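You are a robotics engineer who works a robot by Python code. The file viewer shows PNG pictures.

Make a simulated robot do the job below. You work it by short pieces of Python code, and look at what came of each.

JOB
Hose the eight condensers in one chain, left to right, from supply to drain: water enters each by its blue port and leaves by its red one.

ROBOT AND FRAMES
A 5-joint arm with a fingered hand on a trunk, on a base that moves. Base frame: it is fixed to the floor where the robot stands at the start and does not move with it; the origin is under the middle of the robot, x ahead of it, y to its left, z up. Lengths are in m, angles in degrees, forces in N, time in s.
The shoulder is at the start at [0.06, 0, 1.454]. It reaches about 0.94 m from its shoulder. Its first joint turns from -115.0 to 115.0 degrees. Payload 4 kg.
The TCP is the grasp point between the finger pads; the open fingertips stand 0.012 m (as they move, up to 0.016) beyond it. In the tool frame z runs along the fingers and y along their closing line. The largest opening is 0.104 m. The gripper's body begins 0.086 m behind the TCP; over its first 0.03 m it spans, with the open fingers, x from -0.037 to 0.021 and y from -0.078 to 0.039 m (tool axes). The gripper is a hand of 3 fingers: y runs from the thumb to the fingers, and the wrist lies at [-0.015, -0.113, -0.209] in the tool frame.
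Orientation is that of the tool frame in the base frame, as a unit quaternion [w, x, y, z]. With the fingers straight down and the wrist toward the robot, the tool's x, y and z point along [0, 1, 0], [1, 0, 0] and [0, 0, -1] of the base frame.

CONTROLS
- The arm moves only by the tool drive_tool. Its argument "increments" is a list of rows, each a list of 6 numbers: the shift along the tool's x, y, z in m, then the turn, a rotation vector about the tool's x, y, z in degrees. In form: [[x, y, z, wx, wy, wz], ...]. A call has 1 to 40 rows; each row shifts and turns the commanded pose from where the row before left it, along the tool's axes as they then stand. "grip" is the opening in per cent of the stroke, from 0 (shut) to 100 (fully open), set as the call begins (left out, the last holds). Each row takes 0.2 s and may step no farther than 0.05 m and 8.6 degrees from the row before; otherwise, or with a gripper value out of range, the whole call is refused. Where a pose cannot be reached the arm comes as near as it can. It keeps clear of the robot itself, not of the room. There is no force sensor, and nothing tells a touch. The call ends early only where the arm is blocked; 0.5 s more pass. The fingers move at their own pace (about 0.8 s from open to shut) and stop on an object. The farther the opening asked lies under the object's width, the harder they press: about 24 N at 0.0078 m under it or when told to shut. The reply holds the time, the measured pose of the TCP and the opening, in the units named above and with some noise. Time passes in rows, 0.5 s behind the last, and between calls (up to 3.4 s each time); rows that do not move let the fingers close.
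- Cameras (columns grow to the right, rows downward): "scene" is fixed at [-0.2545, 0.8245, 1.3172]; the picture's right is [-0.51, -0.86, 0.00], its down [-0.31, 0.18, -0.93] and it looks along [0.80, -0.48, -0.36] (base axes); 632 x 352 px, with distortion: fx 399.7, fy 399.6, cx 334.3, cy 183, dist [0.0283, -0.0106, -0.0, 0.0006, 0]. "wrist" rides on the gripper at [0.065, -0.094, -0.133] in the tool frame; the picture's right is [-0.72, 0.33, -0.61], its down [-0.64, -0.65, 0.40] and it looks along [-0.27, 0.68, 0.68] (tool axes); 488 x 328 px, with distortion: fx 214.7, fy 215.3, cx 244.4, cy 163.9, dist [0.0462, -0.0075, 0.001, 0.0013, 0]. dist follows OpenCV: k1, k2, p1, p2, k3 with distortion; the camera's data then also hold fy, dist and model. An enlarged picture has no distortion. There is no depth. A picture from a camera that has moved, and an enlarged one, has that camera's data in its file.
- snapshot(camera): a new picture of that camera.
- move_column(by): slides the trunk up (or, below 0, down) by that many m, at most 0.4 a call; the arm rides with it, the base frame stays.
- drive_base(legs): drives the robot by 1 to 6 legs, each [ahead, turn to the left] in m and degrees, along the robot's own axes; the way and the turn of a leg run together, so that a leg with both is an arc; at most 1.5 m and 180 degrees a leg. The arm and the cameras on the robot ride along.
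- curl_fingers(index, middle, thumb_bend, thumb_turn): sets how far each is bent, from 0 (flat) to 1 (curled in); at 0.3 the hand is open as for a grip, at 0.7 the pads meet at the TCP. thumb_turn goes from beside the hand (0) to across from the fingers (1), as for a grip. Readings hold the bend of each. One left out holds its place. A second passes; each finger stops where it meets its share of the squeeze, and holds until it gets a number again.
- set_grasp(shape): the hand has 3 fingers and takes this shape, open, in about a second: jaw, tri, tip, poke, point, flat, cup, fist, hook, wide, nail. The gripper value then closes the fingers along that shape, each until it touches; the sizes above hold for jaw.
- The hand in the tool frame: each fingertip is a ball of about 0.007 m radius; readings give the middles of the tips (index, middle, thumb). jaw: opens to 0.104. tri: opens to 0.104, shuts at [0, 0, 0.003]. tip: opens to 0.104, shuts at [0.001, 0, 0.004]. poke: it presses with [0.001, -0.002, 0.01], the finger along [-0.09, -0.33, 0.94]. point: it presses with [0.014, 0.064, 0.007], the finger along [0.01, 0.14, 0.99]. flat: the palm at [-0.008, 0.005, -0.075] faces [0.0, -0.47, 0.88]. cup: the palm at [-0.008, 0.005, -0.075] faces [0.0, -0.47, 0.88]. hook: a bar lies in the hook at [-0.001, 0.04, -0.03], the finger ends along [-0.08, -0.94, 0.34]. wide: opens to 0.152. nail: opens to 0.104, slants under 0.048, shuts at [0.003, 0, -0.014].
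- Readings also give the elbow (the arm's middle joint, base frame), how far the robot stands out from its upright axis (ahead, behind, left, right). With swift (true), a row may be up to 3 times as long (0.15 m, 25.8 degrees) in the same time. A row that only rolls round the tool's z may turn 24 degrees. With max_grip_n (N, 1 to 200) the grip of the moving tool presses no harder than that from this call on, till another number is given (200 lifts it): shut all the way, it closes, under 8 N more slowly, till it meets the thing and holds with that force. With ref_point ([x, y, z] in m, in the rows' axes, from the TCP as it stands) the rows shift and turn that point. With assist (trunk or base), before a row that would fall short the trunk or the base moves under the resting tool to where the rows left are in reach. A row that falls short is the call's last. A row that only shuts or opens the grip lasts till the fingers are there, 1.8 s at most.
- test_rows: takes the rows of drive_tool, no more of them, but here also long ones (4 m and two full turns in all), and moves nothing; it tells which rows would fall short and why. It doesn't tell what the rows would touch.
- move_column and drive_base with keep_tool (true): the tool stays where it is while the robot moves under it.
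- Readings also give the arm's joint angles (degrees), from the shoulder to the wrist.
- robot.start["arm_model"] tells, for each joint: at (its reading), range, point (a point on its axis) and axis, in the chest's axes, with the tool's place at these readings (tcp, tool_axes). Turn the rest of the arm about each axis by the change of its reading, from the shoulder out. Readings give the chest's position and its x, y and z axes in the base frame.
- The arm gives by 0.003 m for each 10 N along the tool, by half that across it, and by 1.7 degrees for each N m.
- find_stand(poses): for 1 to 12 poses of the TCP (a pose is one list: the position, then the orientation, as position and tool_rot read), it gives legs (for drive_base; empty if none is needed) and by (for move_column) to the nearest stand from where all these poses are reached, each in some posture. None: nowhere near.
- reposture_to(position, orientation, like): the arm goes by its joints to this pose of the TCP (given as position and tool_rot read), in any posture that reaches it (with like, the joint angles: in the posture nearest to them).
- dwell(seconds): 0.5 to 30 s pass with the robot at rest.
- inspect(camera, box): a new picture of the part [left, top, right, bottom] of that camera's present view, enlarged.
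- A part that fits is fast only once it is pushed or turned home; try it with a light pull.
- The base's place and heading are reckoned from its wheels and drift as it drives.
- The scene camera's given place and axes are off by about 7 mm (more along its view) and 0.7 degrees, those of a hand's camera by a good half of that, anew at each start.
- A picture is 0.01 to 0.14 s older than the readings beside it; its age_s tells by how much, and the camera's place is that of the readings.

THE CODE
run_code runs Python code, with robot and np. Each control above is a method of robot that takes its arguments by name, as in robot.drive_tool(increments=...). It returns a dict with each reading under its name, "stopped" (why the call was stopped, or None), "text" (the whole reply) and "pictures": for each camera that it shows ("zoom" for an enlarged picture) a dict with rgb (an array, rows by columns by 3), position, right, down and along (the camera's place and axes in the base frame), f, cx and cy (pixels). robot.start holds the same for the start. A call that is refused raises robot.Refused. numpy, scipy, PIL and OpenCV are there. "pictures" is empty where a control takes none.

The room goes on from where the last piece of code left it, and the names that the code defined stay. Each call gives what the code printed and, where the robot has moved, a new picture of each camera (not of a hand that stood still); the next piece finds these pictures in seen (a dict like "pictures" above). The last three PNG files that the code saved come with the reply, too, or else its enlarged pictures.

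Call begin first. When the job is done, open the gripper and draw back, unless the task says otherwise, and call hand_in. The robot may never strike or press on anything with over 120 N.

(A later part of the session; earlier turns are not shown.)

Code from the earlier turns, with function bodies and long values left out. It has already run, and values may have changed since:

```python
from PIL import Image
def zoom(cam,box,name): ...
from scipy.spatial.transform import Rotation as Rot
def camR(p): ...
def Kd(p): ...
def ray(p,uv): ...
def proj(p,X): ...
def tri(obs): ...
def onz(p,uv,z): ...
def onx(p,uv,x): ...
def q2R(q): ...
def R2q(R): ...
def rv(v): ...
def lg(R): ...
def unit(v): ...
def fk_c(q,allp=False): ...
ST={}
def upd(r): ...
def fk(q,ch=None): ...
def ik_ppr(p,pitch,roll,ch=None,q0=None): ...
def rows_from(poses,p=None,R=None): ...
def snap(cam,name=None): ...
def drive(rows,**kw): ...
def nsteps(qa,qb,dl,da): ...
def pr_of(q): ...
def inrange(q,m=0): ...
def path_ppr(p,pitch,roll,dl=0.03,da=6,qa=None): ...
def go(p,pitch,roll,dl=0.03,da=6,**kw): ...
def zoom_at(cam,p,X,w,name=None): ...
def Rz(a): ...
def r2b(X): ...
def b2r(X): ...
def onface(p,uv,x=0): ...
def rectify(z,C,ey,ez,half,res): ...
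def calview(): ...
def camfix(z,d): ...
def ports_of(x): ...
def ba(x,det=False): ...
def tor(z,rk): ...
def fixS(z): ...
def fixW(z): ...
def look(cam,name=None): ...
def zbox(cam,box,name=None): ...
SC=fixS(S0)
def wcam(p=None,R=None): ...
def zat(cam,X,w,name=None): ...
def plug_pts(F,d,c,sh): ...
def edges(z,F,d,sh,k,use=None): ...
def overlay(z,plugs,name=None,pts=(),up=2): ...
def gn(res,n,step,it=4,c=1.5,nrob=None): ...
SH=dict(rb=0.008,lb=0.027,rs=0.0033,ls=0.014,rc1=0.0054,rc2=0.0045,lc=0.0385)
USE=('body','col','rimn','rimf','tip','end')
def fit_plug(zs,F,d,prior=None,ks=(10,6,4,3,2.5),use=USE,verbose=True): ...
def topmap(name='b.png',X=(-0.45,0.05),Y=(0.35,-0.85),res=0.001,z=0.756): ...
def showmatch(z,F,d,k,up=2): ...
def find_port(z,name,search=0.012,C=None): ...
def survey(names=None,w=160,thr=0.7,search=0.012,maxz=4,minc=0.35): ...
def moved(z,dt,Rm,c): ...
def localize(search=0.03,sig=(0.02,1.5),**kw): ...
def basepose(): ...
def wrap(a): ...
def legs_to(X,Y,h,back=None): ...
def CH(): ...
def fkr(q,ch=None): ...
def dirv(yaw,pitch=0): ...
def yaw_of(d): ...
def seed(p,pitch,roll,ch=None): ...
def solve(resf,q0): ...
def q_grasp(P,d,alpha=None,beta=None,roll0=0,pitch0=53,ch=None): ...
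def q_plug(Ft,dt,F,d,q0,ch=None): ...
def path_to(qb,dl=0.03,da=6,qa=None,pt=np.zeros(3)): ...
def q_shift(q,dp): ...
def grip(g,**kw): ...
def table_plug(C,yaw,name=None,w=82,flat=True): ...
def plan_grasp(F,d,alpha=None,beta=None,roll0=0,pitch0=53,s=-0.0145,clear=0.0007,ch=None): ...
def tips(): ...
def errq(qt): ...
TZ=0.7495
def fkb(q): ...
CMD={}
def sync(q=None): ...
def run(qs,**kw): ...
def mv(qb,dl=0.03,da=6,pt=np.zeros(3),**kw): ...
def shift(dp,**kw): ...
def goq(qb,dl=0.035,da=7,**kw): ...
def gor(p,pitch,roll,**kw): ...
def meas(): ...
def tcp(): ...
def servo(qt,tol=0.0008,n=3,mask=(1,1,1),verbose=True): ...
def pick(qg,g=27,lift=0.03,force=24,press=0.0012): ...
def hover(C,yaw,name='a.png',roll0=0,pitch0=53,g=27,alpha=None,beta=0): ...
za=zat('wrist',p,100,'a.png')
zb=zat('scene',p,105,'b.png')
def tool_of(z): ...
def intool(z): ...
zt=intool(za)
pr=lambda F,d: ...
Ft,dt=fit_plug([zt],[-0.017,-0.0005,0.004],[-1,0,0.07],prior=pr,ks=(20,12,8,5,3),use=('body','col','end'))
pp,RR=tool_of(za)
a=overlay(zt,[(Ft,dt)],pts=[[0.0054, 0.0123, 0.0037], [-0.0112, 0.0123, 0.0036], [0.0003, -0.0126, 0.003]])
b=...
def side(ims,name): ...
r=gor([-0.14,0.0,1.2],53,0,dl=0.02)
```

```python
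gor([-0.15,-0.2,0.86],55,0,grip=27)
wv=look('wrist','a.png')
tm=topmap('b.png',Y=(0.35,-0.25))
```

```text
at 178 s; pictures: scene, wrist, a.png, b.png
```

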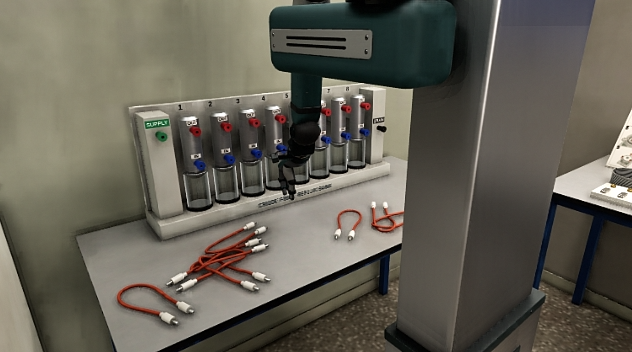

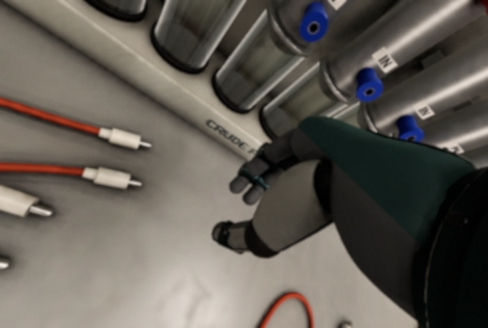

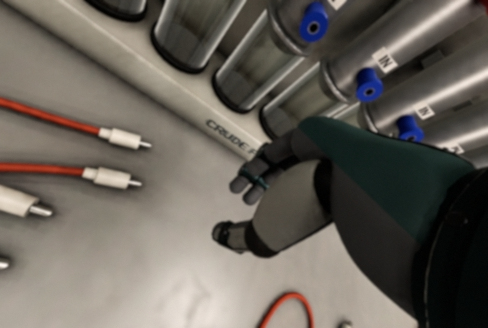

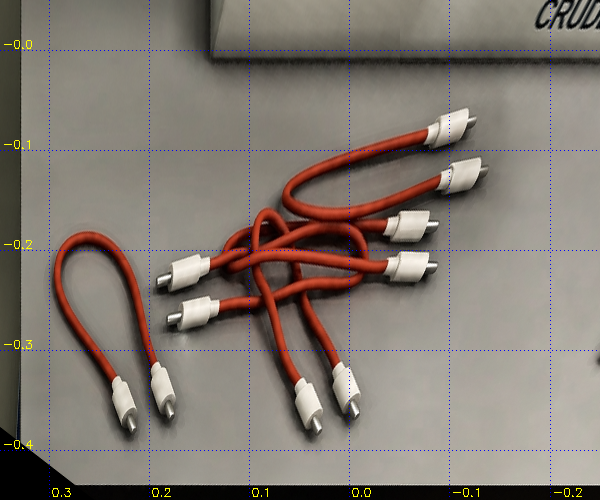

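```python
F,d,z=hover([-0.126,-0.112],-76)
qg,inf=plan_grasp(F,d,beta=0,clear=0,s=-0.013); print(qg,inf)
pick(qg,force=12,lift=0.04)
p,R=tcp(); za=zat('wrist',p,100); zb=zat('scene',p,105); side([za['rgb'],zb['rgb']],'b.png')
```

```text
[  3.6404 109.427   57.1729 -25.1015 -18.7356] {'err': 0.0, 'alpha': 11.5, 'beta': -0.0, 'sgn': -1, 'ok': True}
fit n [50] inl 45 sd [0.09 0.07 0.18 0.19 0.26]
plug centre [-0.1279 -0.1096  0.7576] yaw -75.9
[  3.1326 109.1409  57.9209 -25.4896 -18.2696] {'err': 0.0, 'alpha': 11.4, 'beta': 0.0, 'sgn': -1, 'ok': True, 'tip_h': array([-1.1,  2.8,  1.6])}
servo err [-0.4  0.4  0.2]
servo err [-0.6  0.5 -0.9]
OFF by [ 0.0036 -0.0019  0.004 ]
at grasp err [ 0.7 -0.6  0.3] tips z [0.0089 0.0107 0.0104]
gap 0.0115 [[0.0056, 0.0151, 0.0055], [-0.0107, 0.0133, 0.0047], [-0.0004, -0.0146, 0.0027]] [0.63, 0.65, 0.65, 1.0] tips z [0.0084 0.0123 0.012 ]
OFF by [-0.0004 -0.0029 -0.003 ]
gap 0.0098 [[0.0057, 0.011, 0.0042], [-0.011, 0.0113, 0.0042], [0.0004, -0.0132, 0.0027]]
at 187 s; pictures: scene, wrist, a.png, b.png
```

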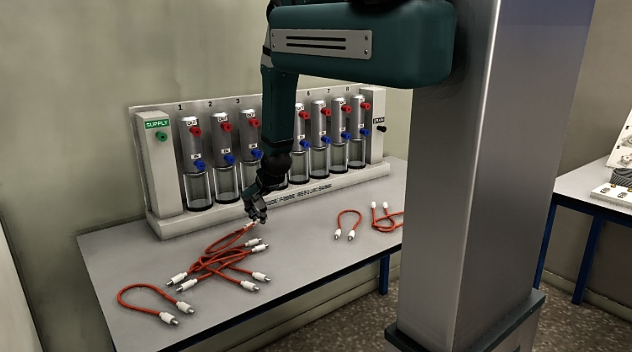

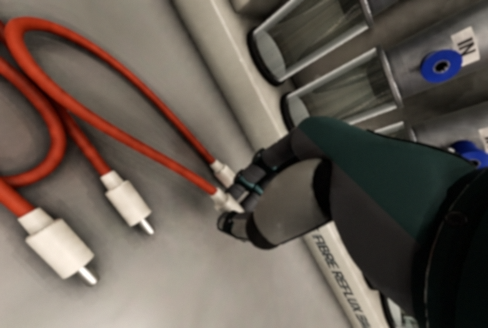

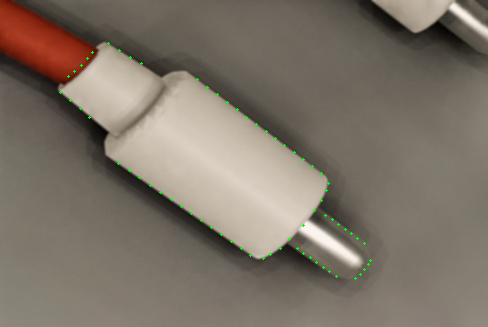

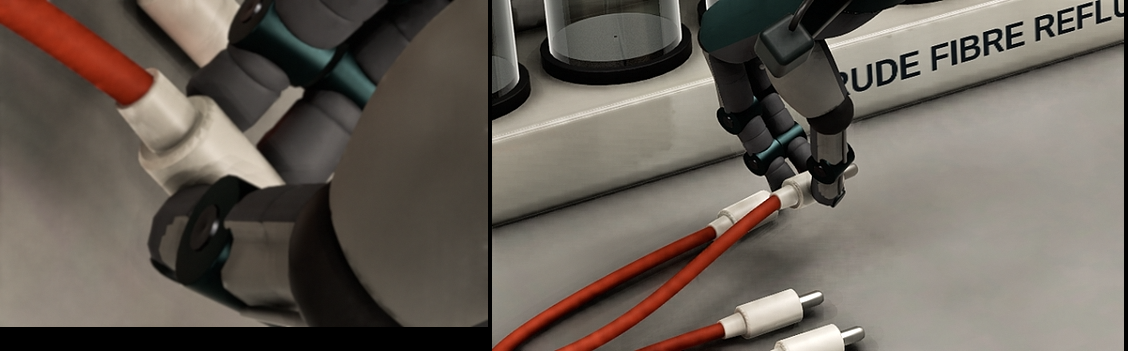

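```python
def rep(): print('gap',ST['gap'],np.array(ST['r']['fingertips'])[:,:2].ravel(),'err',((tcp()[0]-fkr(CMD['q'])[0])*1000).round(1))
gor([-0.17,-0.13,0.90],53,-10,dl=0.015); rep()
gor([-0.2,-0.15,1.05],53,0,dl=0.015); rep(); upd(robot.dwell(seconds=2)); rep()
z1=zbox('scene',[150,90,370,260],'a.png'); w1=look('wrist','b.png')
gor([-0.2,-0.15,1.05],85,-90,da=4); rep(); upd(robot.dwell(seconds=2)); print(tcp())
z2=zbox('scene',[150,90,370,260],'c.png')
```

```text
gap 0.0095 [ 0.0057  0.011  -0.0114  0.0104  0.0001 -0.014 ] err [ 0.4 -3.  -3.2]
gap 0.0001 [ 0.0053  0.005  -0.0111  0.0042  0.0002 -0.0079] err [ 0.9 -1.4 -0.3]
gap 0.0001 [ 0.0075  0.0028 -0.0109  0.001  -0.0002 -0.0043] err [ 0.2 -3.1 -0.7]
gap 0.0001 [ 0.0075  0.0028 -0.0109  0.001  -0.0002 -0.0043] err [ 0.4 -3.5 -0.1]
(array([-0.1992, -0.1528,  1.0501]), array([[-0.9954,  0.0755,  0.0588],
       [ 0.0247,  0.7969, -0.6037],
       [-0.0924, -0.5994, -0.7951]]))
at 202 s; pictures: scene, wrist, a.png, b.png, c.png
```

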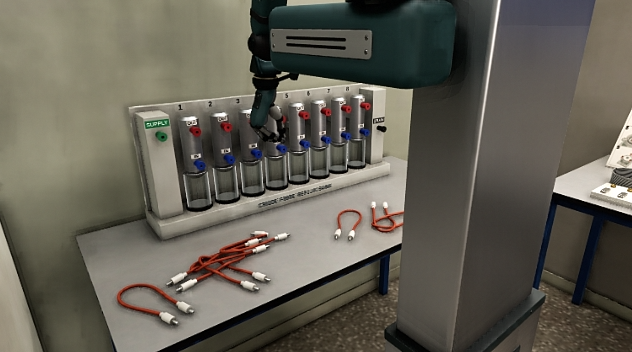

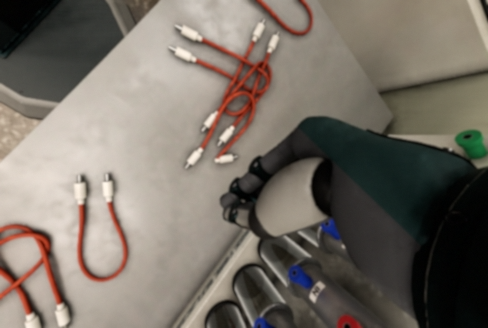

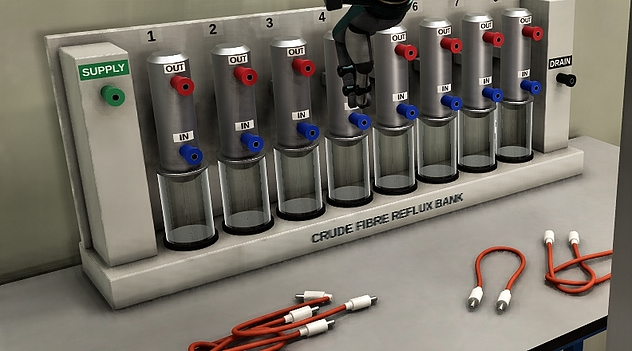

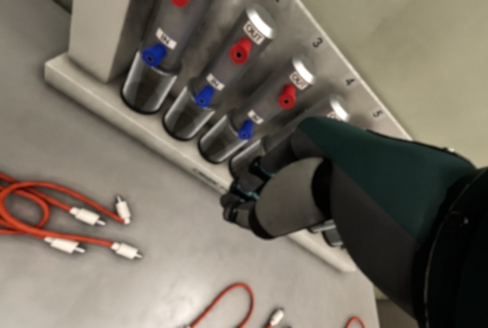

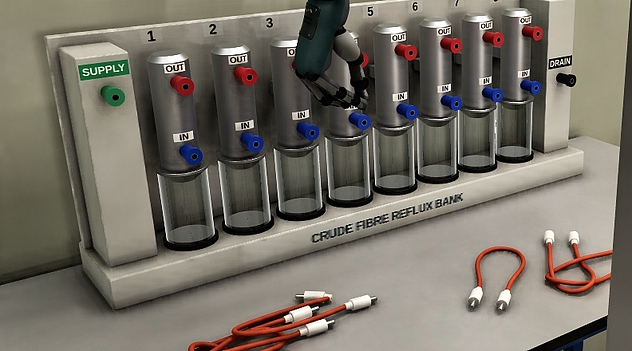

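```python
gor([-0.3,0.05,1.12],90,-90,grip=16)
P=np.array([-0.45,0.16,1.16]); v=unit(P-SC['position'])
def f(q):
    p,R=fkr(q); return np.r_[(p-P)*1000,57*(R[:,0]+v)]
q,e=solve(f,CMD['q']); print(q,e); mv(q)
ims=[]
for shp,g in [('jaw',12),('tri',12),('tip',12),('nail',12),('nail',26),('nail',0)]:
    if shp!=ST['r']['shape']: upd(robot.set_grasp(shape=shp))
    r=grip(g); p,R=tcp(); z=zat('scene',p-0.035*R[:,2],105); print(shp,g,r['finger_gap'],r['fingertips'],r['bend'])
    ims.append(overlay(z,[],pts=[p]+list(tips()),up=1)[:,110:520])
Image.fromarray(np.vstack([np.hstack(ims[:3]),np.hstack(ims[3:])])).save('a.png')
```

```text
[-47.9617  53.6613  96.4979  63.229  -25.0782] 0.000840582642219645
jaw 12 0.0137 [[0.0066, 0.0126, 0.0031], [-0.0108, 0.0135, 0.0034], [0.0005, -0.0131, 0.0016]] [0.66, 0.65, 0.65, 1.0]
tri 12 0.0126 [[0.0081, 0.0115, 0.0036], [-0.0085, 0.0121, 0.0035], [0.0002, -0.0118, 0.0015]] [0.66, 0.66, 0.65, 1.0]
tip 12 0.0152 [[0.0006, 0.0121, 0.0042], [-0.0083, -0.0041, -0.0463], [0.0001, -0.0134, 0.0024]] [0.66, 0.93, 0.64, 1.0]
nail 12 0.0131 [[0.0033, 0.0136, -0.0138], [-0.0083, -0.0041, -0.0463], [0.0022, -0.0138, -0.0149]] [0.73, 0.93, 0.5, 1.0]
nail 26 0.026 [[0.0017, 0.021, -0.0133], [-0.0083, -0.0041, -0.0463], [0.0016, -0.0208, -0.0148]] [0.71, 0.93, 0.5, 1.0]
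nail 0 0.0 [[0.0044, 0.0055, -0.0128], [-0.0083, -0.0041, -0.0463], [0.0024, -0.0063, -0.0134]] [0.76, 0.93, 0.52, 1.0]
at 220 s; pictures: scene, wrist, a.png
```

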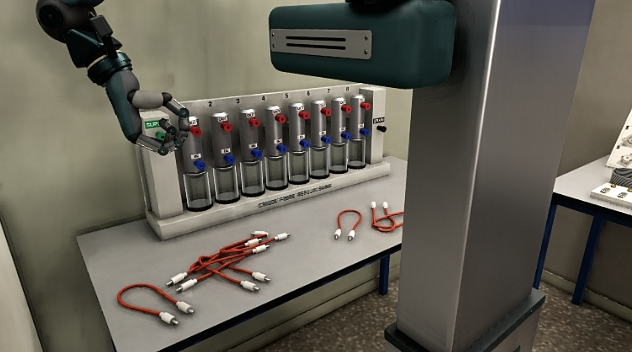

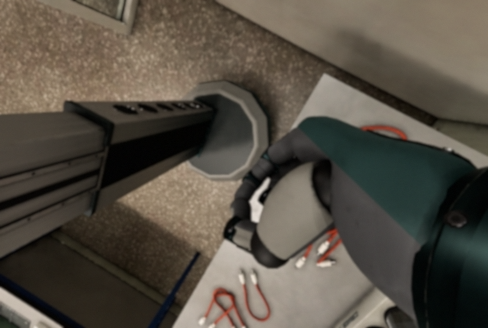

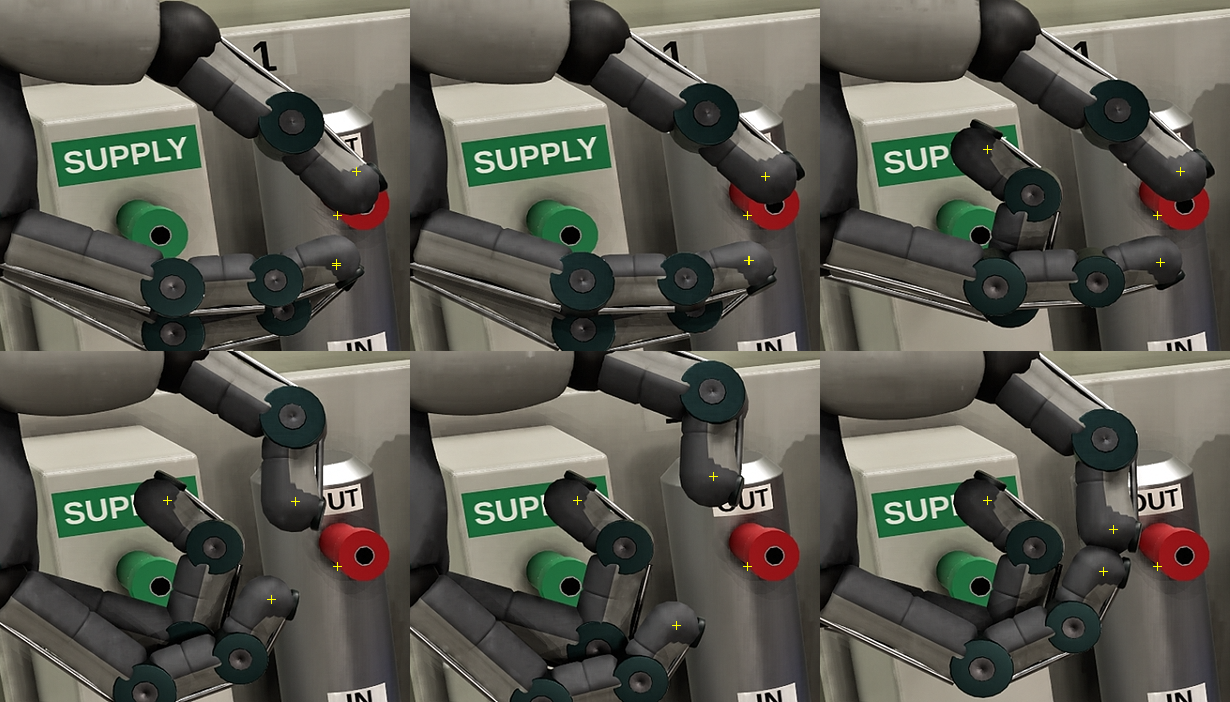

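```python
upd(robot.set_grasp(shape='jaw')); grip(27)
goq(seed([-0.25,-0.12,1.05],60,0)); gor([-0.2,-0.17,0.86],55,0)
wv=look('wrist')
z=zat('wrist',[-0.17,-0.06,0.76],200,'a.png')
tm=topmap('b.png',Y=(0.35,-0.25))
```

```text
at 228 s; pictures: scene, wrist, a.png, b.png
```

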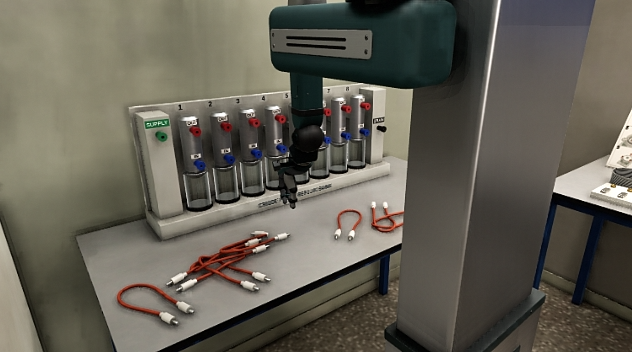

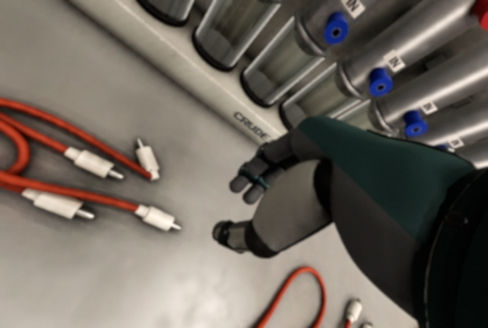

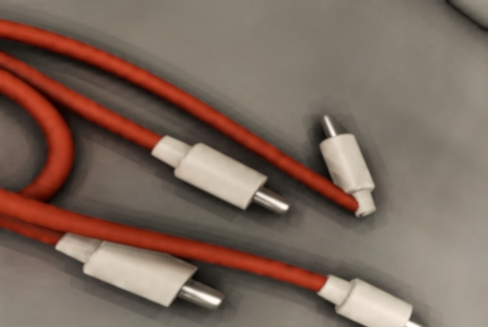

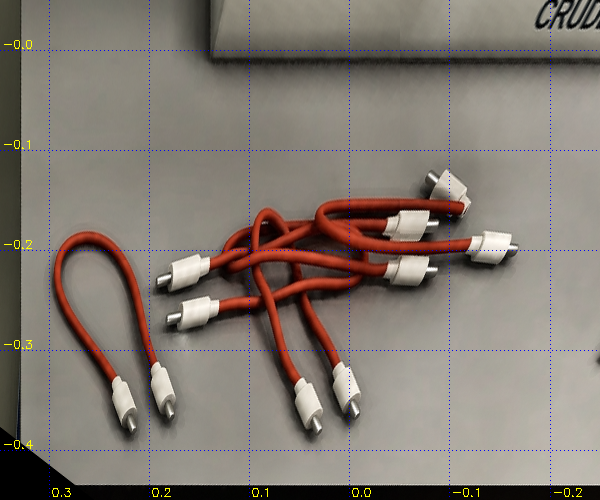

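```python
F,d,z=hover([-0.197,-0.142],-93)
qg,inf=plan_grasp(F,d,beta=0,clear=0,s=-0.0125); print(qg,inf)
def descend(qg,g=27,press=0.002):
    mv(q_shift(qg,[0,0,0.04]),grip=g); q1=q_shift(qg,[0,0,0.02]); mv(q1,dl=0.012); servo(q1)
    shift([0,0,-0.016],dl=0.006); servo(q_shift(qg,[0,0,0.004]),tol=0.001,n=2); shift([0,0,-0.004-press],dl=0.003)
    print('at grasp err',((tcp()[0]-fkr(qg)[0])*1000).round(1),'tips z',tips()[:,2]-TZ)
descend(qg,press=0.0035)
IM=[]
HB=[183,165,183+90,165+60.5]
def hz():
    return intool(zbox('wrist',HB))
def track(tag):
    global Ft,dt
    zt=hz(); pr=lambda F,d:[(F[1]-d[1]*0.0145+0.0005)/0.001,d[1]/0.03]
    try: Ft,dt=fit_plug([zt],Ft,dt,prior=pr,ks=(20,12,8,5,3),use=('body','col','end'),verbose=False)
    except Exception as e: print(e)
    print(tag,'C',((Ft-dt*0.0135)*1000).round(1),'d',dt.round(3),'gap',ST['gap'],(np.array(ST['r']['fingertips'])*1000).ravel()); IM.append(overlay(zt,[(Ft,dt)],up=1))
Ft,dt=np.array([-0.016,0,0.003]),np.array([-1.,0,0])
grip(0,max_grip_n=10); track('10N'); print(tips()[:,2]-TZ)
grip(0,max_grip_n=20); track('20N'); print(tips()[:,2]-TZ)
shift([0,0,0.02],dl=0.005); track('lift')
upd(robot.dwell(seconds=10)); track('10s')
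Image.fromarray(np.vstack([np.hstack(IM[:2]),np.hstack(IM[2:4])])).save('b.png')
```

```text
[  8.7902 105.8543  73.2217 -36.1222  -3.7746] {'err': 0.0, 'alpha': 2.3, 'beta': -0.0, 'sgn': -1, 'ok': True}
fit n [50] inl 43 sd [0.08 0.07 0.18 0.17 0.27]
plug centre [-0.2009 -0.1405  0.7576] yaw -90.9
[  8.2618 105.7912  73.917  -36.8385  -5.7036] {'err': 0.0, 'alpha': 3.6, 'beta': 0.0, 'sgn': -1, 'ok': True, 'tip_h': array([-1.1,  0.5,  0.8])}
servo err [0.6 0.4 0.2]
servo err [-0.1 -0.7 -0.4]
at grasp err [ 0.2  0.4 -0.5] tips z [0.0076 0.0087 0.0088]
10N C [-0.2 -1.2  3.6] d [-0.994  0.011  0.111] gap 0.0184 [  5.5  17.3   4.1 -10.2  14.3   4.3   0.2 -17.1   2.9]
[0.0076 0.0083 0.0088]
20N C [0.1 0.5 4. ] d [-0.992 -0.028  0.123] gap 0.0119 [  6.5  13.    3.3 -11.5  11.2   3.2  -0.1 -13.1   2.1]
[0.0081 0.0092 0.0094]
lift C [0.2 0.6 4.2] d [-0.992 -0.028  0.121] gap 0.0108 [  6.5  13.    3.3 -11.5  11.2   3.2   0.  -11.8   3.6]
10s C [0.3 0.4 4.1] d [-0.993 -0.026  0.113] gap 0.0105 [  6.5  13.    3.3 -10.1  11.9   3.5   0.  -11.8   3.6]
at 246 s; pictures: scene, wrist, a.png, b.png
```

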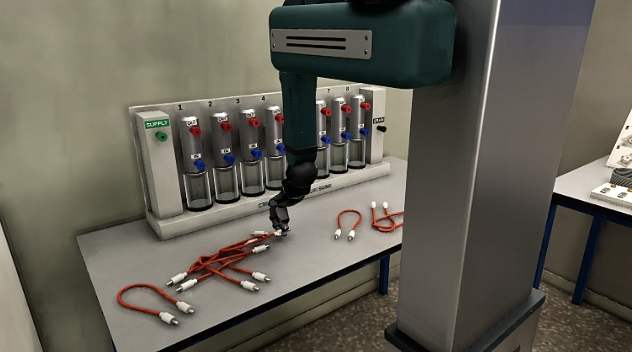

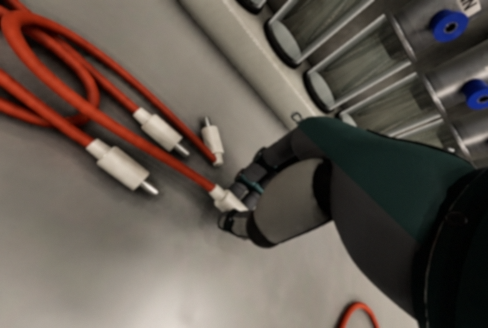

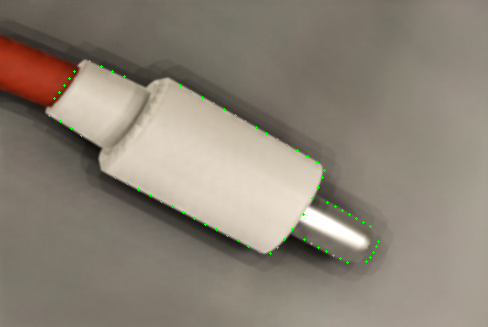

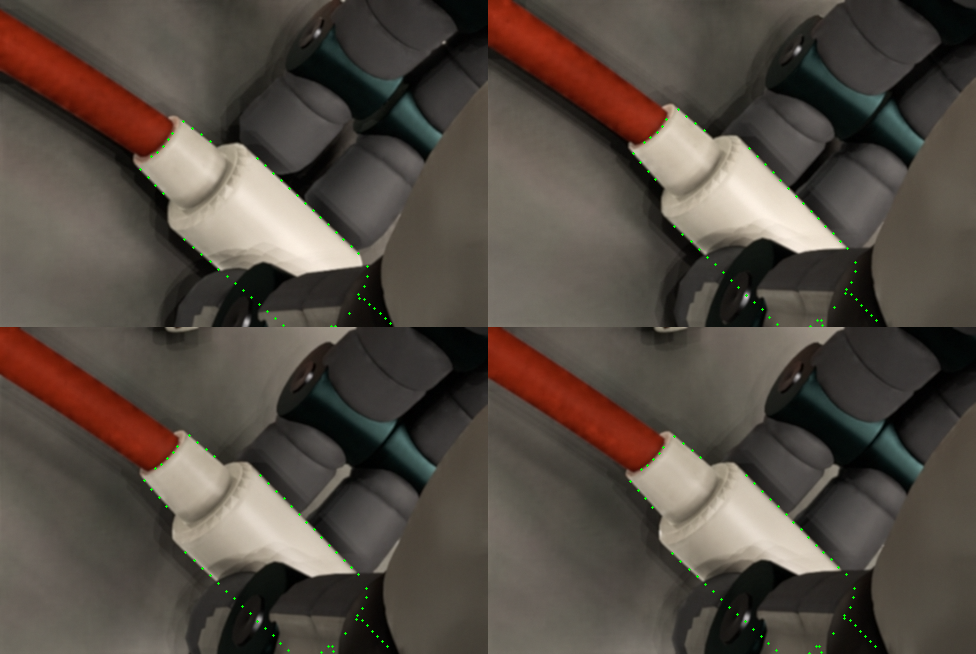

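```python
IM=[];SI=[]
for i in range(6):
    shift([0,0,0.045],dl=0.008); track(f'z={tcp()[0][2]:.2f}')
    SI.append(zbox('scene',[180,110,400,270])['rgb'][:,100:500])
    if ST['gap']<0.005: break
if ST['gap']>0.005:
    upd(robot.dwell(seconds=5)); track('5s')
def grid(ims,name,n=3):
    ims=list(ims); h=max(i.shape[0] for i in ims); w=max(i.shape[1] for i in ims)
    ims=[np.pad(i,((0,h-i.shape[0]+2),(0,w-i.shape[1]+2),(0,0))) for i in ims]
    while len(ims)%n: ims.append(np.zeros_like(ims[0]))
    Image.fromarray(np.vstack([np.hstack(ims[i:i+n]) for i in range(0,len(ims),n)])).save(name)
grid([i[40:,60:420] for i in IM],'a.png',4); grid(SI,'b.png')
```

```text
z=0.82 C [0.9 0.3 4. ] d [-0.991  0.002  0.131] gap 0.0104 [  6.5  13.    3.3 -10.1  11.9   3.5   0.  -11.8   3.6]
z=0.87 C [0.7 0.7 4.5] d [-0.993  0.001  0.121] gap 0.0104 [  6.5  13.    3.3 -10.1  11.9   3.5   0.  -11.8   3.6]
z=0.91 C [ 1.2 -0.2  3.4] d [-0.995  0.009  0.098] gap 0.0102 [  6.5  12.6   4.6 -10.1  11.9   3.5   0.  -11.8   3.6]
z=0.96 C [1.7 0.4 4. ] d [-0.992  0.014  0.124] gap 0.0102 [  6.5  12.6   4.6 -10.1  11.9   3.5   0.7 -11.6   2.6]
z=1.00 C [1.7 0.5 4.2] d [-0.993  0.012  0.117] gap 0.0102 [  6.5  12.6   4.6 -10.1  11.9   3.5   0.7 -11.6   2.6]
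z=1.05 C [1.7 0.2 3.7] d [-0.995  0.005  0.102] gap 0.0102 [  6.5  12.6   4.6 -10.1  11.9   3.5   0.7 -11.6   2.6]
5s C [1.4 0.1 3.4] d [-0.994  0.006  0.11 ] gap 0.0104 [  6.1  12.9   4.3 -10.1  11.9   3.5   0.1 -11.6   3.3]
at 263 s; pictures: scene, wrist, a.png, b.png
```

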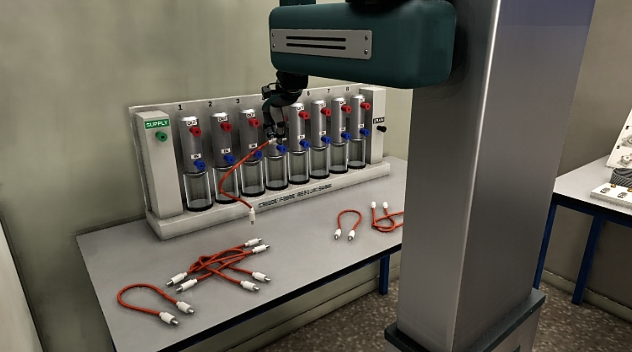

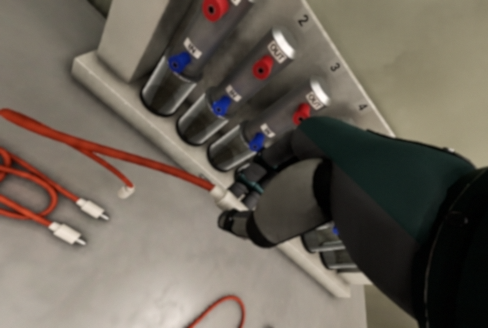

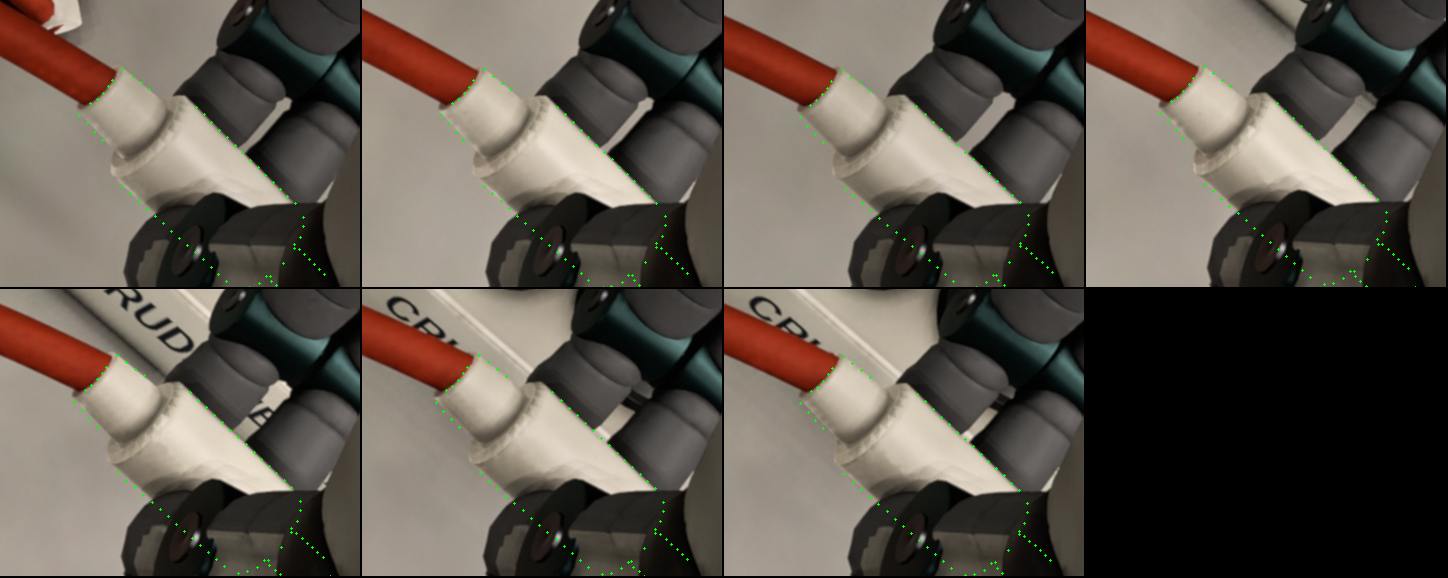

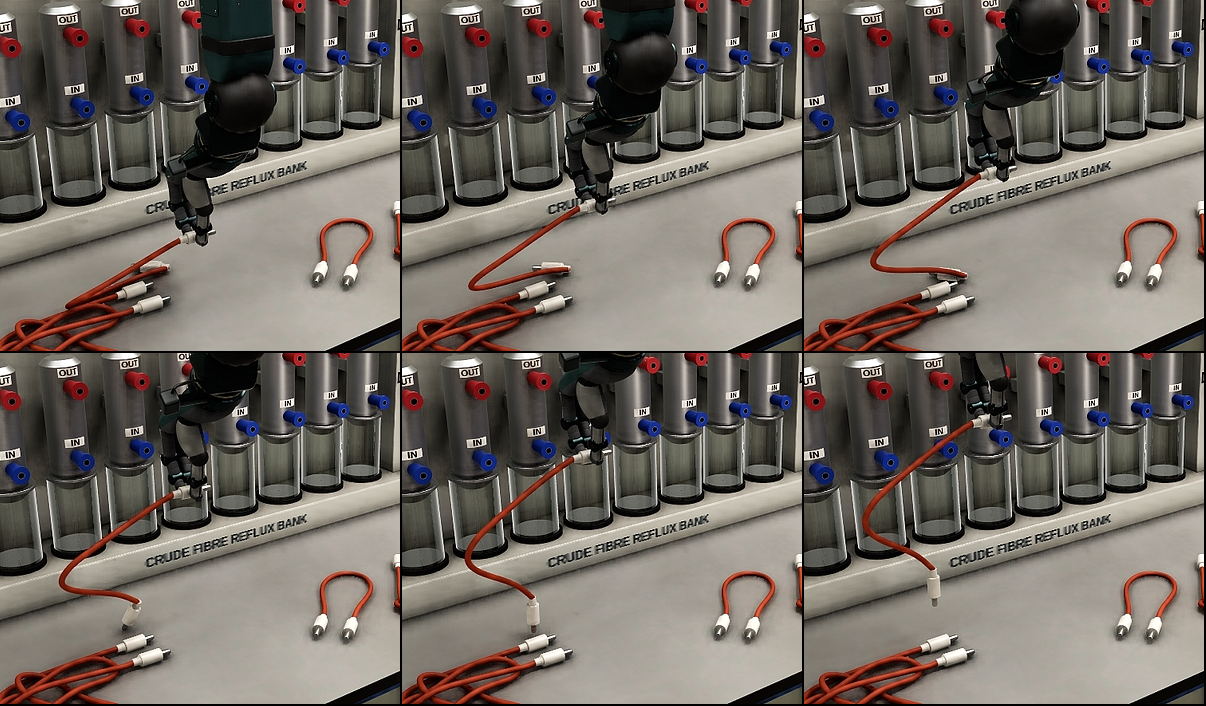

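```python
wv=look('wrist'); sv=look('scene')
X,e=tri([(sv,(252,213)),(wv,(126,191))]); print(X,e,tcp()[0])
za=zat('scene',X,105); zb=zat('wrist',X,82); zc=zat('scene',tcp()[0],105)
grid([za['rgb'],zb['rgb'],zc['rgb']],'a.png',2)
```

```text
[-0.1539 -0.0747  0.8346] [0.0006553210816645078, 0.0006553210816644633] [-0.1997 -0.1408  1.0482]
at 263 s; pictures: a.png
```

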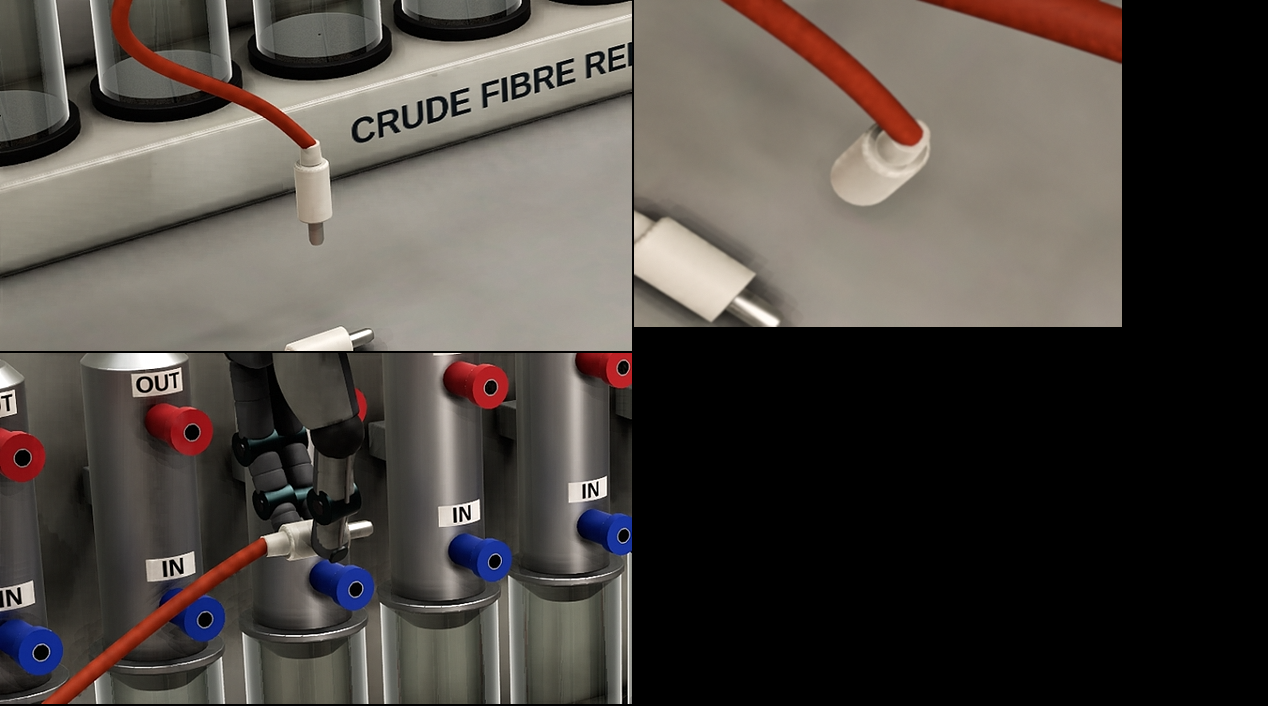

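```python
def fit_plug(zs,F,d,prior=None,ks=(10,6,4,3,2.5),use=USE,verbose=True,nuis=None):
    "nuis: per view, sd (m) of an unknown sideways shift of that camera"
    F=np.array(F,float);d=unit(d); nuis=nuis or [0]*len(zs); zs=[z if not s else dict(z) for z,s in zip(zs,nuis)]
    ni=[i for i,s in enumerate(nuis) if s]; acc=np.zeros(2*len(ni)); sg=np.repeat([nuis[i]*1e3 for i in ni],2)
    for k in ks:
        E=[edges(z,F,d,SH,k*(0.5 if z['rgb'].shape[1]>600 and k>5 else 1),z.get('use',use)) for z in zs]; e1=unit(np.cross(d,[0.1,0.2,1]));e2=np.cross(d,e1); n=sum(len(e) for e in E)
        def un(x): return F+x[:3]*1e-3,unit(d+np.radians(x[3])*e1+np.radians(x[4])*e2)
        loc=[plug_pts(F,d,z['position'],SH)[0][[a[0] for a in e]]-F if e else np.zeros((0,3)) for z,e in zip(zs,E)]
        def off(i,x):
            if i not in ni: return 0
            j=5+2*ni.index(i); return (x[j]*zs[i]['right']+x[j+1]*zs[i]['down'])*1e-3
        def res(x):
            F_,d_=un(x);r=[]; Rd=Rot.from_rotvec(np.cross(d,d_)).as_matrix()
            for i,(z,e,P) in enumerate(zip(zs,E,loc)):
                if not e: continue
                r+=list(((proj(z,F_+P@Rd.T-off(i,x))-np.array([a[1] for a in e]))*np.array([a[2] for a in e])).sum(1)*np.array([a[3] for a in e])/0.7)
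            r+=list(x[:5]*np.r_[[.15]*3,.1,.1])+list((acc+x[5:])/sg)
            return np.array(r+(list(prior(F_,d_)) if prior else []))
        x,r,sd=gn(res,5+len(acc),0.01,c=max(1.5,k/2),nrob=n); F,d=un(x)
        for i in ni: zs[i]['position']=zs[i]['position']+off(i,x)
        acc=acc+x[5:]
    if verbose: print('fit n',[len(e) for e in E],'inl',int((np.abs(r[:n])<1.5).sum()),'sd',sd[:5].round(2),'shifts',acc.round(1))
    fit_plug.views=zs
    return F,d
def best_tool(zw):
    p1,R1=tool_of(zw); p2,R2=fkr(ST['q']); return (p1+p2+b2r(ST['p']))/3,Rot.from_matrix([R1,R2]).mean().as_matrix()
def cam_in(z,p,R):
    o=dict(z); o['position']=R.T@(z['position']-p)
    for k in('right','down','along'): o[k]=R.T@z[k]
    return o
def crop(z,X,h=60,up=3,plugs=(),pts=()):
    im=overlay(z,plugs,up=up,pts=pts); u=proj(z,X)[0]; a=max(0,int((u[1]-h)*up)); b=max(0,int((u[0]-h*1.3)*up)); return im[a:a+2*h*up,b:b+int(2.6*h*up)]
def two_views():
    zw=zbox('wrist',HB); p,R=best_tool(zw); zs=cam_in(zat('scene',p,105),p,R); return intool(zw),zs
zw,zs1=two_views()
gor([-0.2,-0.05,1.08],80,-20,dl=0.012,da=3); upd(robot.dwell(seconds=1)); zw2,zs2=two_views()
pr=lambda F,d:[(F[1]-d[1]*0.0145-0.0003)/0.001,d[1]/0.03]
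zw2['use']=('body','col','end')
Ft,dt=fit_plug([zw2,zs1,zs2],Ft,dt,prior=pr,ks=(8,6,4,3,2.5),nuis=[0,0.0008,0.0008]); print(Ft,dt,Ft-dt*0.0135)
V=fit_plug.views
grid([overlay(V[0],[(Ft,dt)],up=1),crop(V[1],Ft-dt*0.012,plugs=[(Ft,dt)]),crop(V[2],Ft-dt*0.012,plugs=[(Ft,dt)])],'a.png')
```

```text
fit n [24, 36, 46] inl 84 sd [0.18 0.41 0.54 0.27 0.34] shifts [ 0.6  0.8 -0.2 -0. ]
[-0.0131 -0.0005  0.0038] [-0.9982 -0.05   -0.0335] [0.0004 0.0002 0.0042]
at 268 s; pictures: scene, wrist, a.png
```

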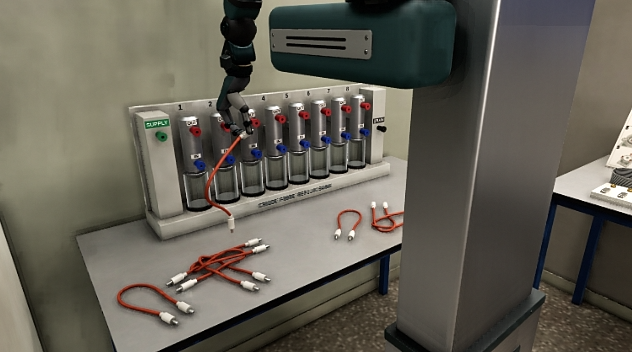

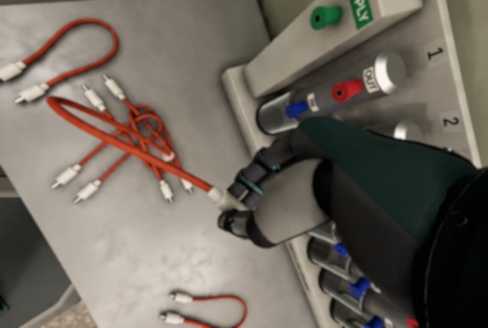

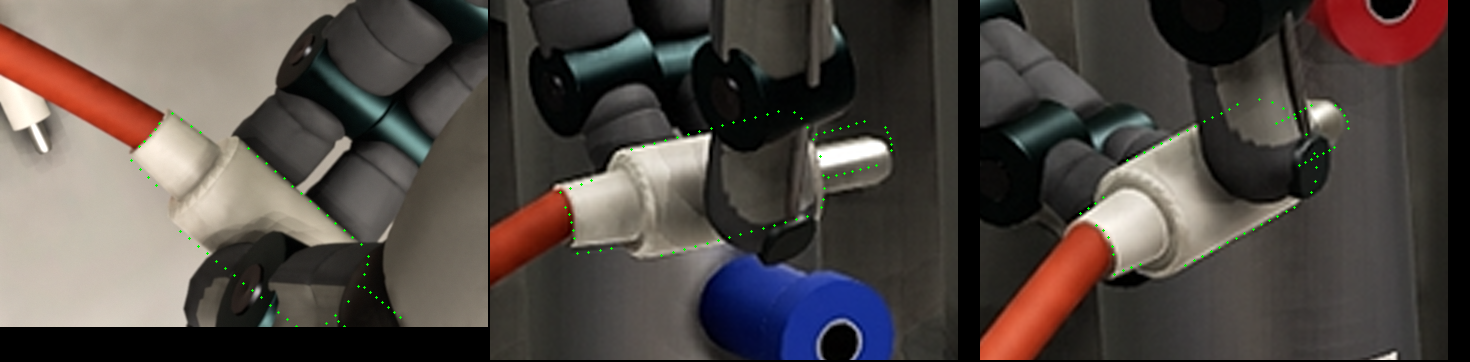

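```python
gor([-0.2,0.0,1.08],89,15,dl=0.012,da=3); upd(robot.dwell(seconds=1.5)); rep()
def measure(name='a.png',ks=(10,6,4,3,2.5)):
    global Ft,dt
    zw,zs=two_views()
    if dt[0]<0: zw['use']=('body','col','end')
    pr=lambda F,d:[(F[1]-d[1]*0.0135)/0.001,d[1]/0.04]
    Ft,dt=fit_plug([zw,zs],Ft,dt,prior=pr,ks=ks,nuis=[0,0.0007]); print('Ft',Ft,'dt',dt,'C',Ft-dt*0.0135,'tip',Ft+dt*0.014)
    V=fit_plug.views
    side([overlay(V[0],[(Ft,dt)],up=1),crop(V[1],Ft-dt*0.012,h=55,up=4,plugs=[(Ft,dt)])],name); return zw,zs
zw,zs=measure()
```

```text
gap 0.0102 [ 0.0061  0.0129 -0.0125  0.0124 -0.0006 -0.0125] err [ 0.4 -1.7  1.4]
fit n [19, 22] inl 30 sd [0.2  0.38 0.54 0.36 0.6 ] shifts [-0.   0.4]
Ft [-0.0124  0.0014  0.0037] dt [-0.9873  0.1467 -0.0605] C [ 0.0009 -0.0006  0.0045] tip [-0.0262  0.0034  0.0029]
at 273 s; pictures: scene, wrist, a.png
```

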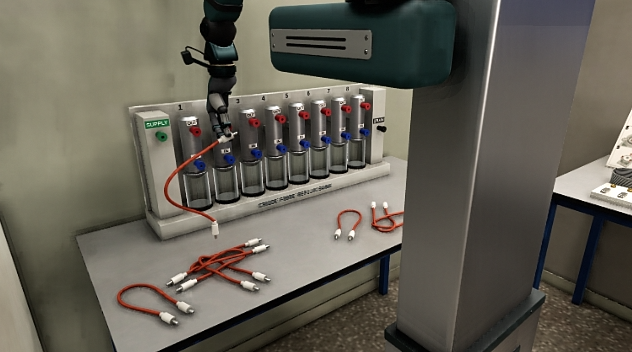

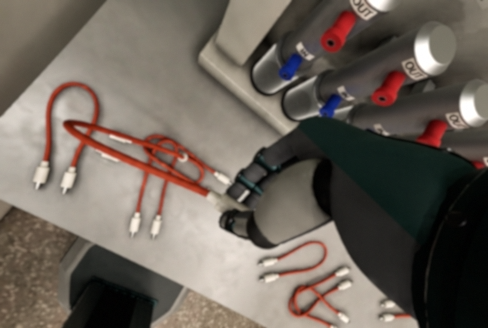

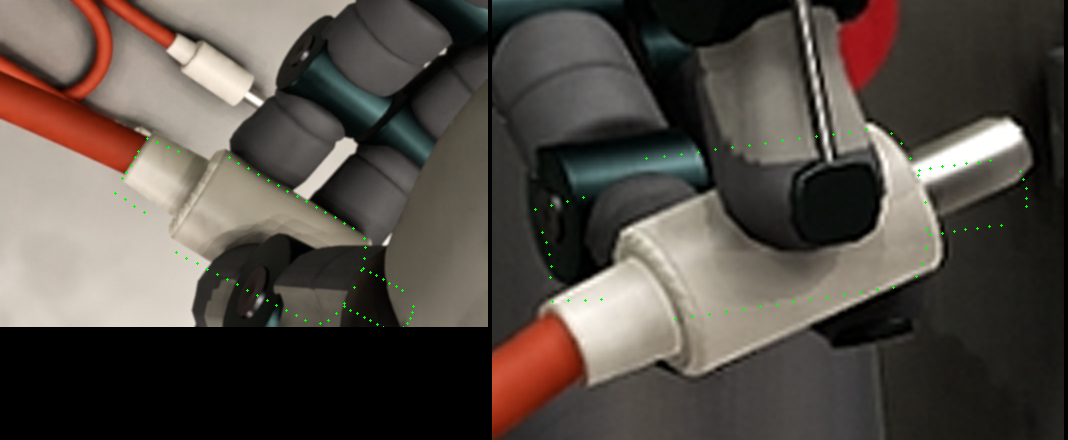

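```python
gor([-0.2,-0.13,1.03],89,15,dl=0.008,da=3); rep()
gor([-0.17,-0.13,1.03],89,-150,dl=0.008,da=4); rep(); upd(robot.dwell(seconds=1.5))
z=zbox('scene',[180,110,400,270],'a.png')
```

```text
gap 0.0109 [ 0.0056  0.0103 -0.0103  0.0124 -0.0002 -0.012 ] err [-0.6 -1.2  1.8]
gap 0.0102 [ 0.0063  0.0098 -0.011   0.0117  0.     -0.0104] err [ 0.9 -1.2  1.3]
at 293 s; pictures: scene, wrist, a.png
```

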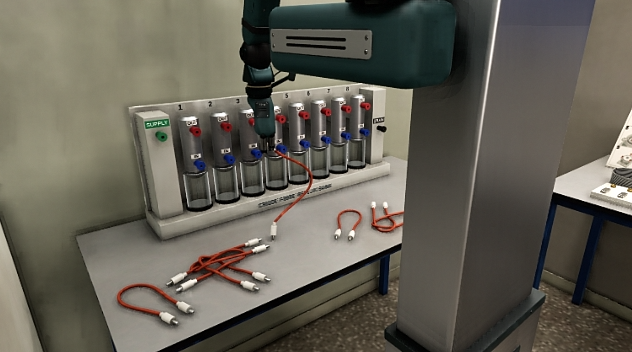

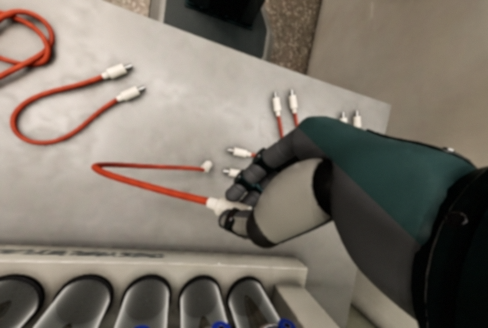

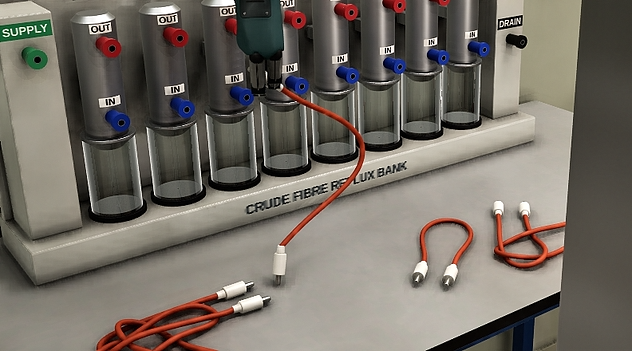

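```python
wv=look('wrist'); sv=look('scene')
X,e=tri([(sv,(274,230)),(wv,(206,166))]); print(X,e,tcp()[0])
tipz=X[2]-0.0275; want=np.array([-0.15,-0.125])
shift([want[0]-X[0],want[1]-X[1],0],dl=0.006); upd(robot.dwell(seconds=1.5))
shift([0,0,TZ-tipz-0.002],dl=0.005); rep()
SI=[]
def sv_(): SI.append(zbox('scene',[220,130,380,260])['rgb'][:,80:550])
sv_()
shift([-0.008,-0.03,-0.015],dl=0.005); sv_()
shift([-0.005,-0.02,-0.04],dl=0.006); sv_()
shift([0.0,0.0,-0.05],dl=0.008); sv_(); rep(); print(tcp()[0])
grid(SI,'a.png',2)
```

```text
[-0.1824 -0.1247  0.7763] [0.00022581548716734174, 0.00022581548716740175] [-0.1692 -0.131   1.0303]
gap 0.0102 [ 0.0063  0.0098 -0.011   0.0117  0.     -0.0104] err [-1.3 -1.9  0.8]
gap 0.0101 [ 0.0064  0.0093 -0.011   0.0117  0.     -0.0104] err [-1.8 -1.1  1.1]
[-0.1522 -0.1814  0.9248]
at 303 s; pictures: scene, wrist, a.png
```

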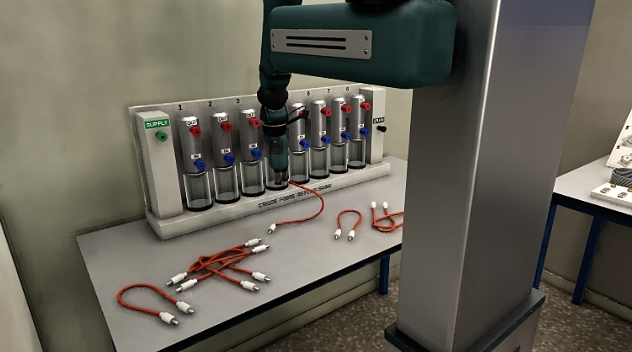

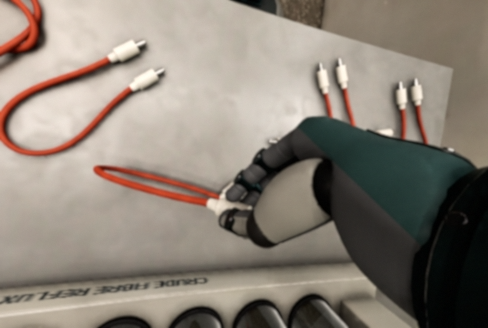

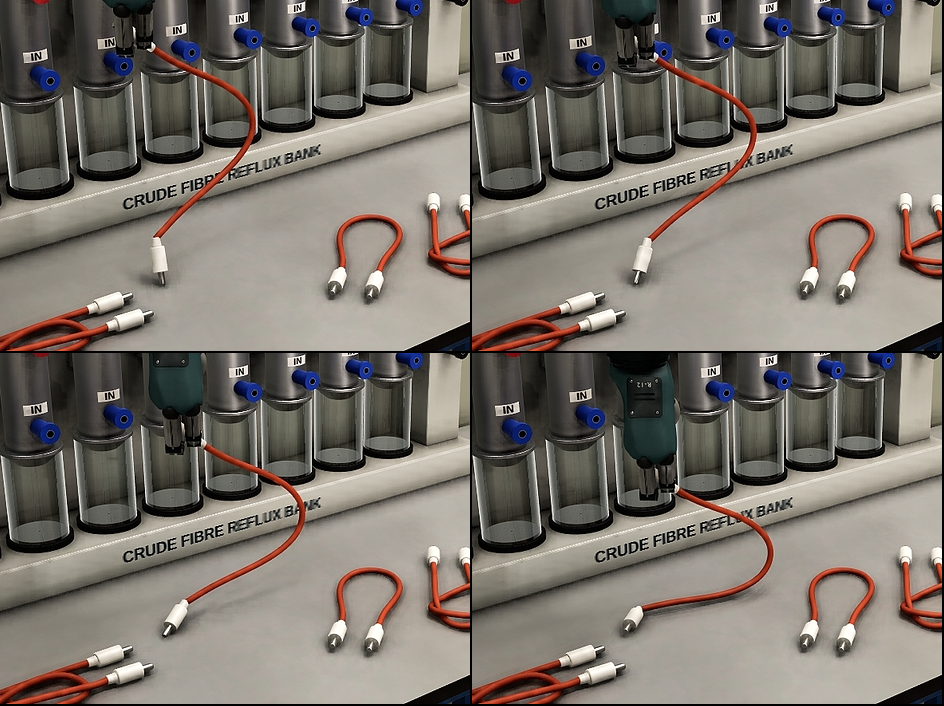

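```python
gor([-0.095,-0.15,0.80],89,-160,dl=0.008); 
p,R=tcp(); print(tips()[:,2]-TZ)
shift([0,0,-(tips()[:,2].min()-TZ-0.008-0.008)],dl=0.005); grip(24); upd(robot.dwell(seconds=0.5))
shift([0,0,0.06],dl=0.01)
gor([-0.2,-0.15,0.92],89,-160); gor([-0.2,-0.15,0.92],75,0,da=7); gor([-0.16,-0.24,0.86],55,0,grip=27)
wv=look('wrist')
tm=topmap('b.png',Y=(0.15,-0.45))
```

```text
[0.0413 0.0388 0.0541]
Traceback (most recent call last):
  File "code47", line 4, in <module>
    shift([0,0,-(tips()[:,2].min()-TZ-0.008-0.008)],dl=0.005); grip(24); upd(robot.dwell(seconds=0.5))
    ~~~~~^^^^^^^^^^^^^^^^^^^^^^^^^^^^^^^^^^^^^^^^^^^^^^^^^^^^
  File "code28", line 20, in shift
    def shift(dp,**kw): return mv(q_shift(CMD['q'],dp),**kw)
                                  ~~~~~~~^^^^^^^^^^^^^
  File "code25", line 39, in q_shift
    p,R=fkr(q); pi,ro=pr_of(q); qn,e=ik_ppr(p+np.array(dp),pi,ro,CH(),q0=q); assert e<1e-4,'unreachable'; return qn
                                                                                    ^^^^^^
AssertionError: unreachable
at 311 s; pictures: scene, wrist
```

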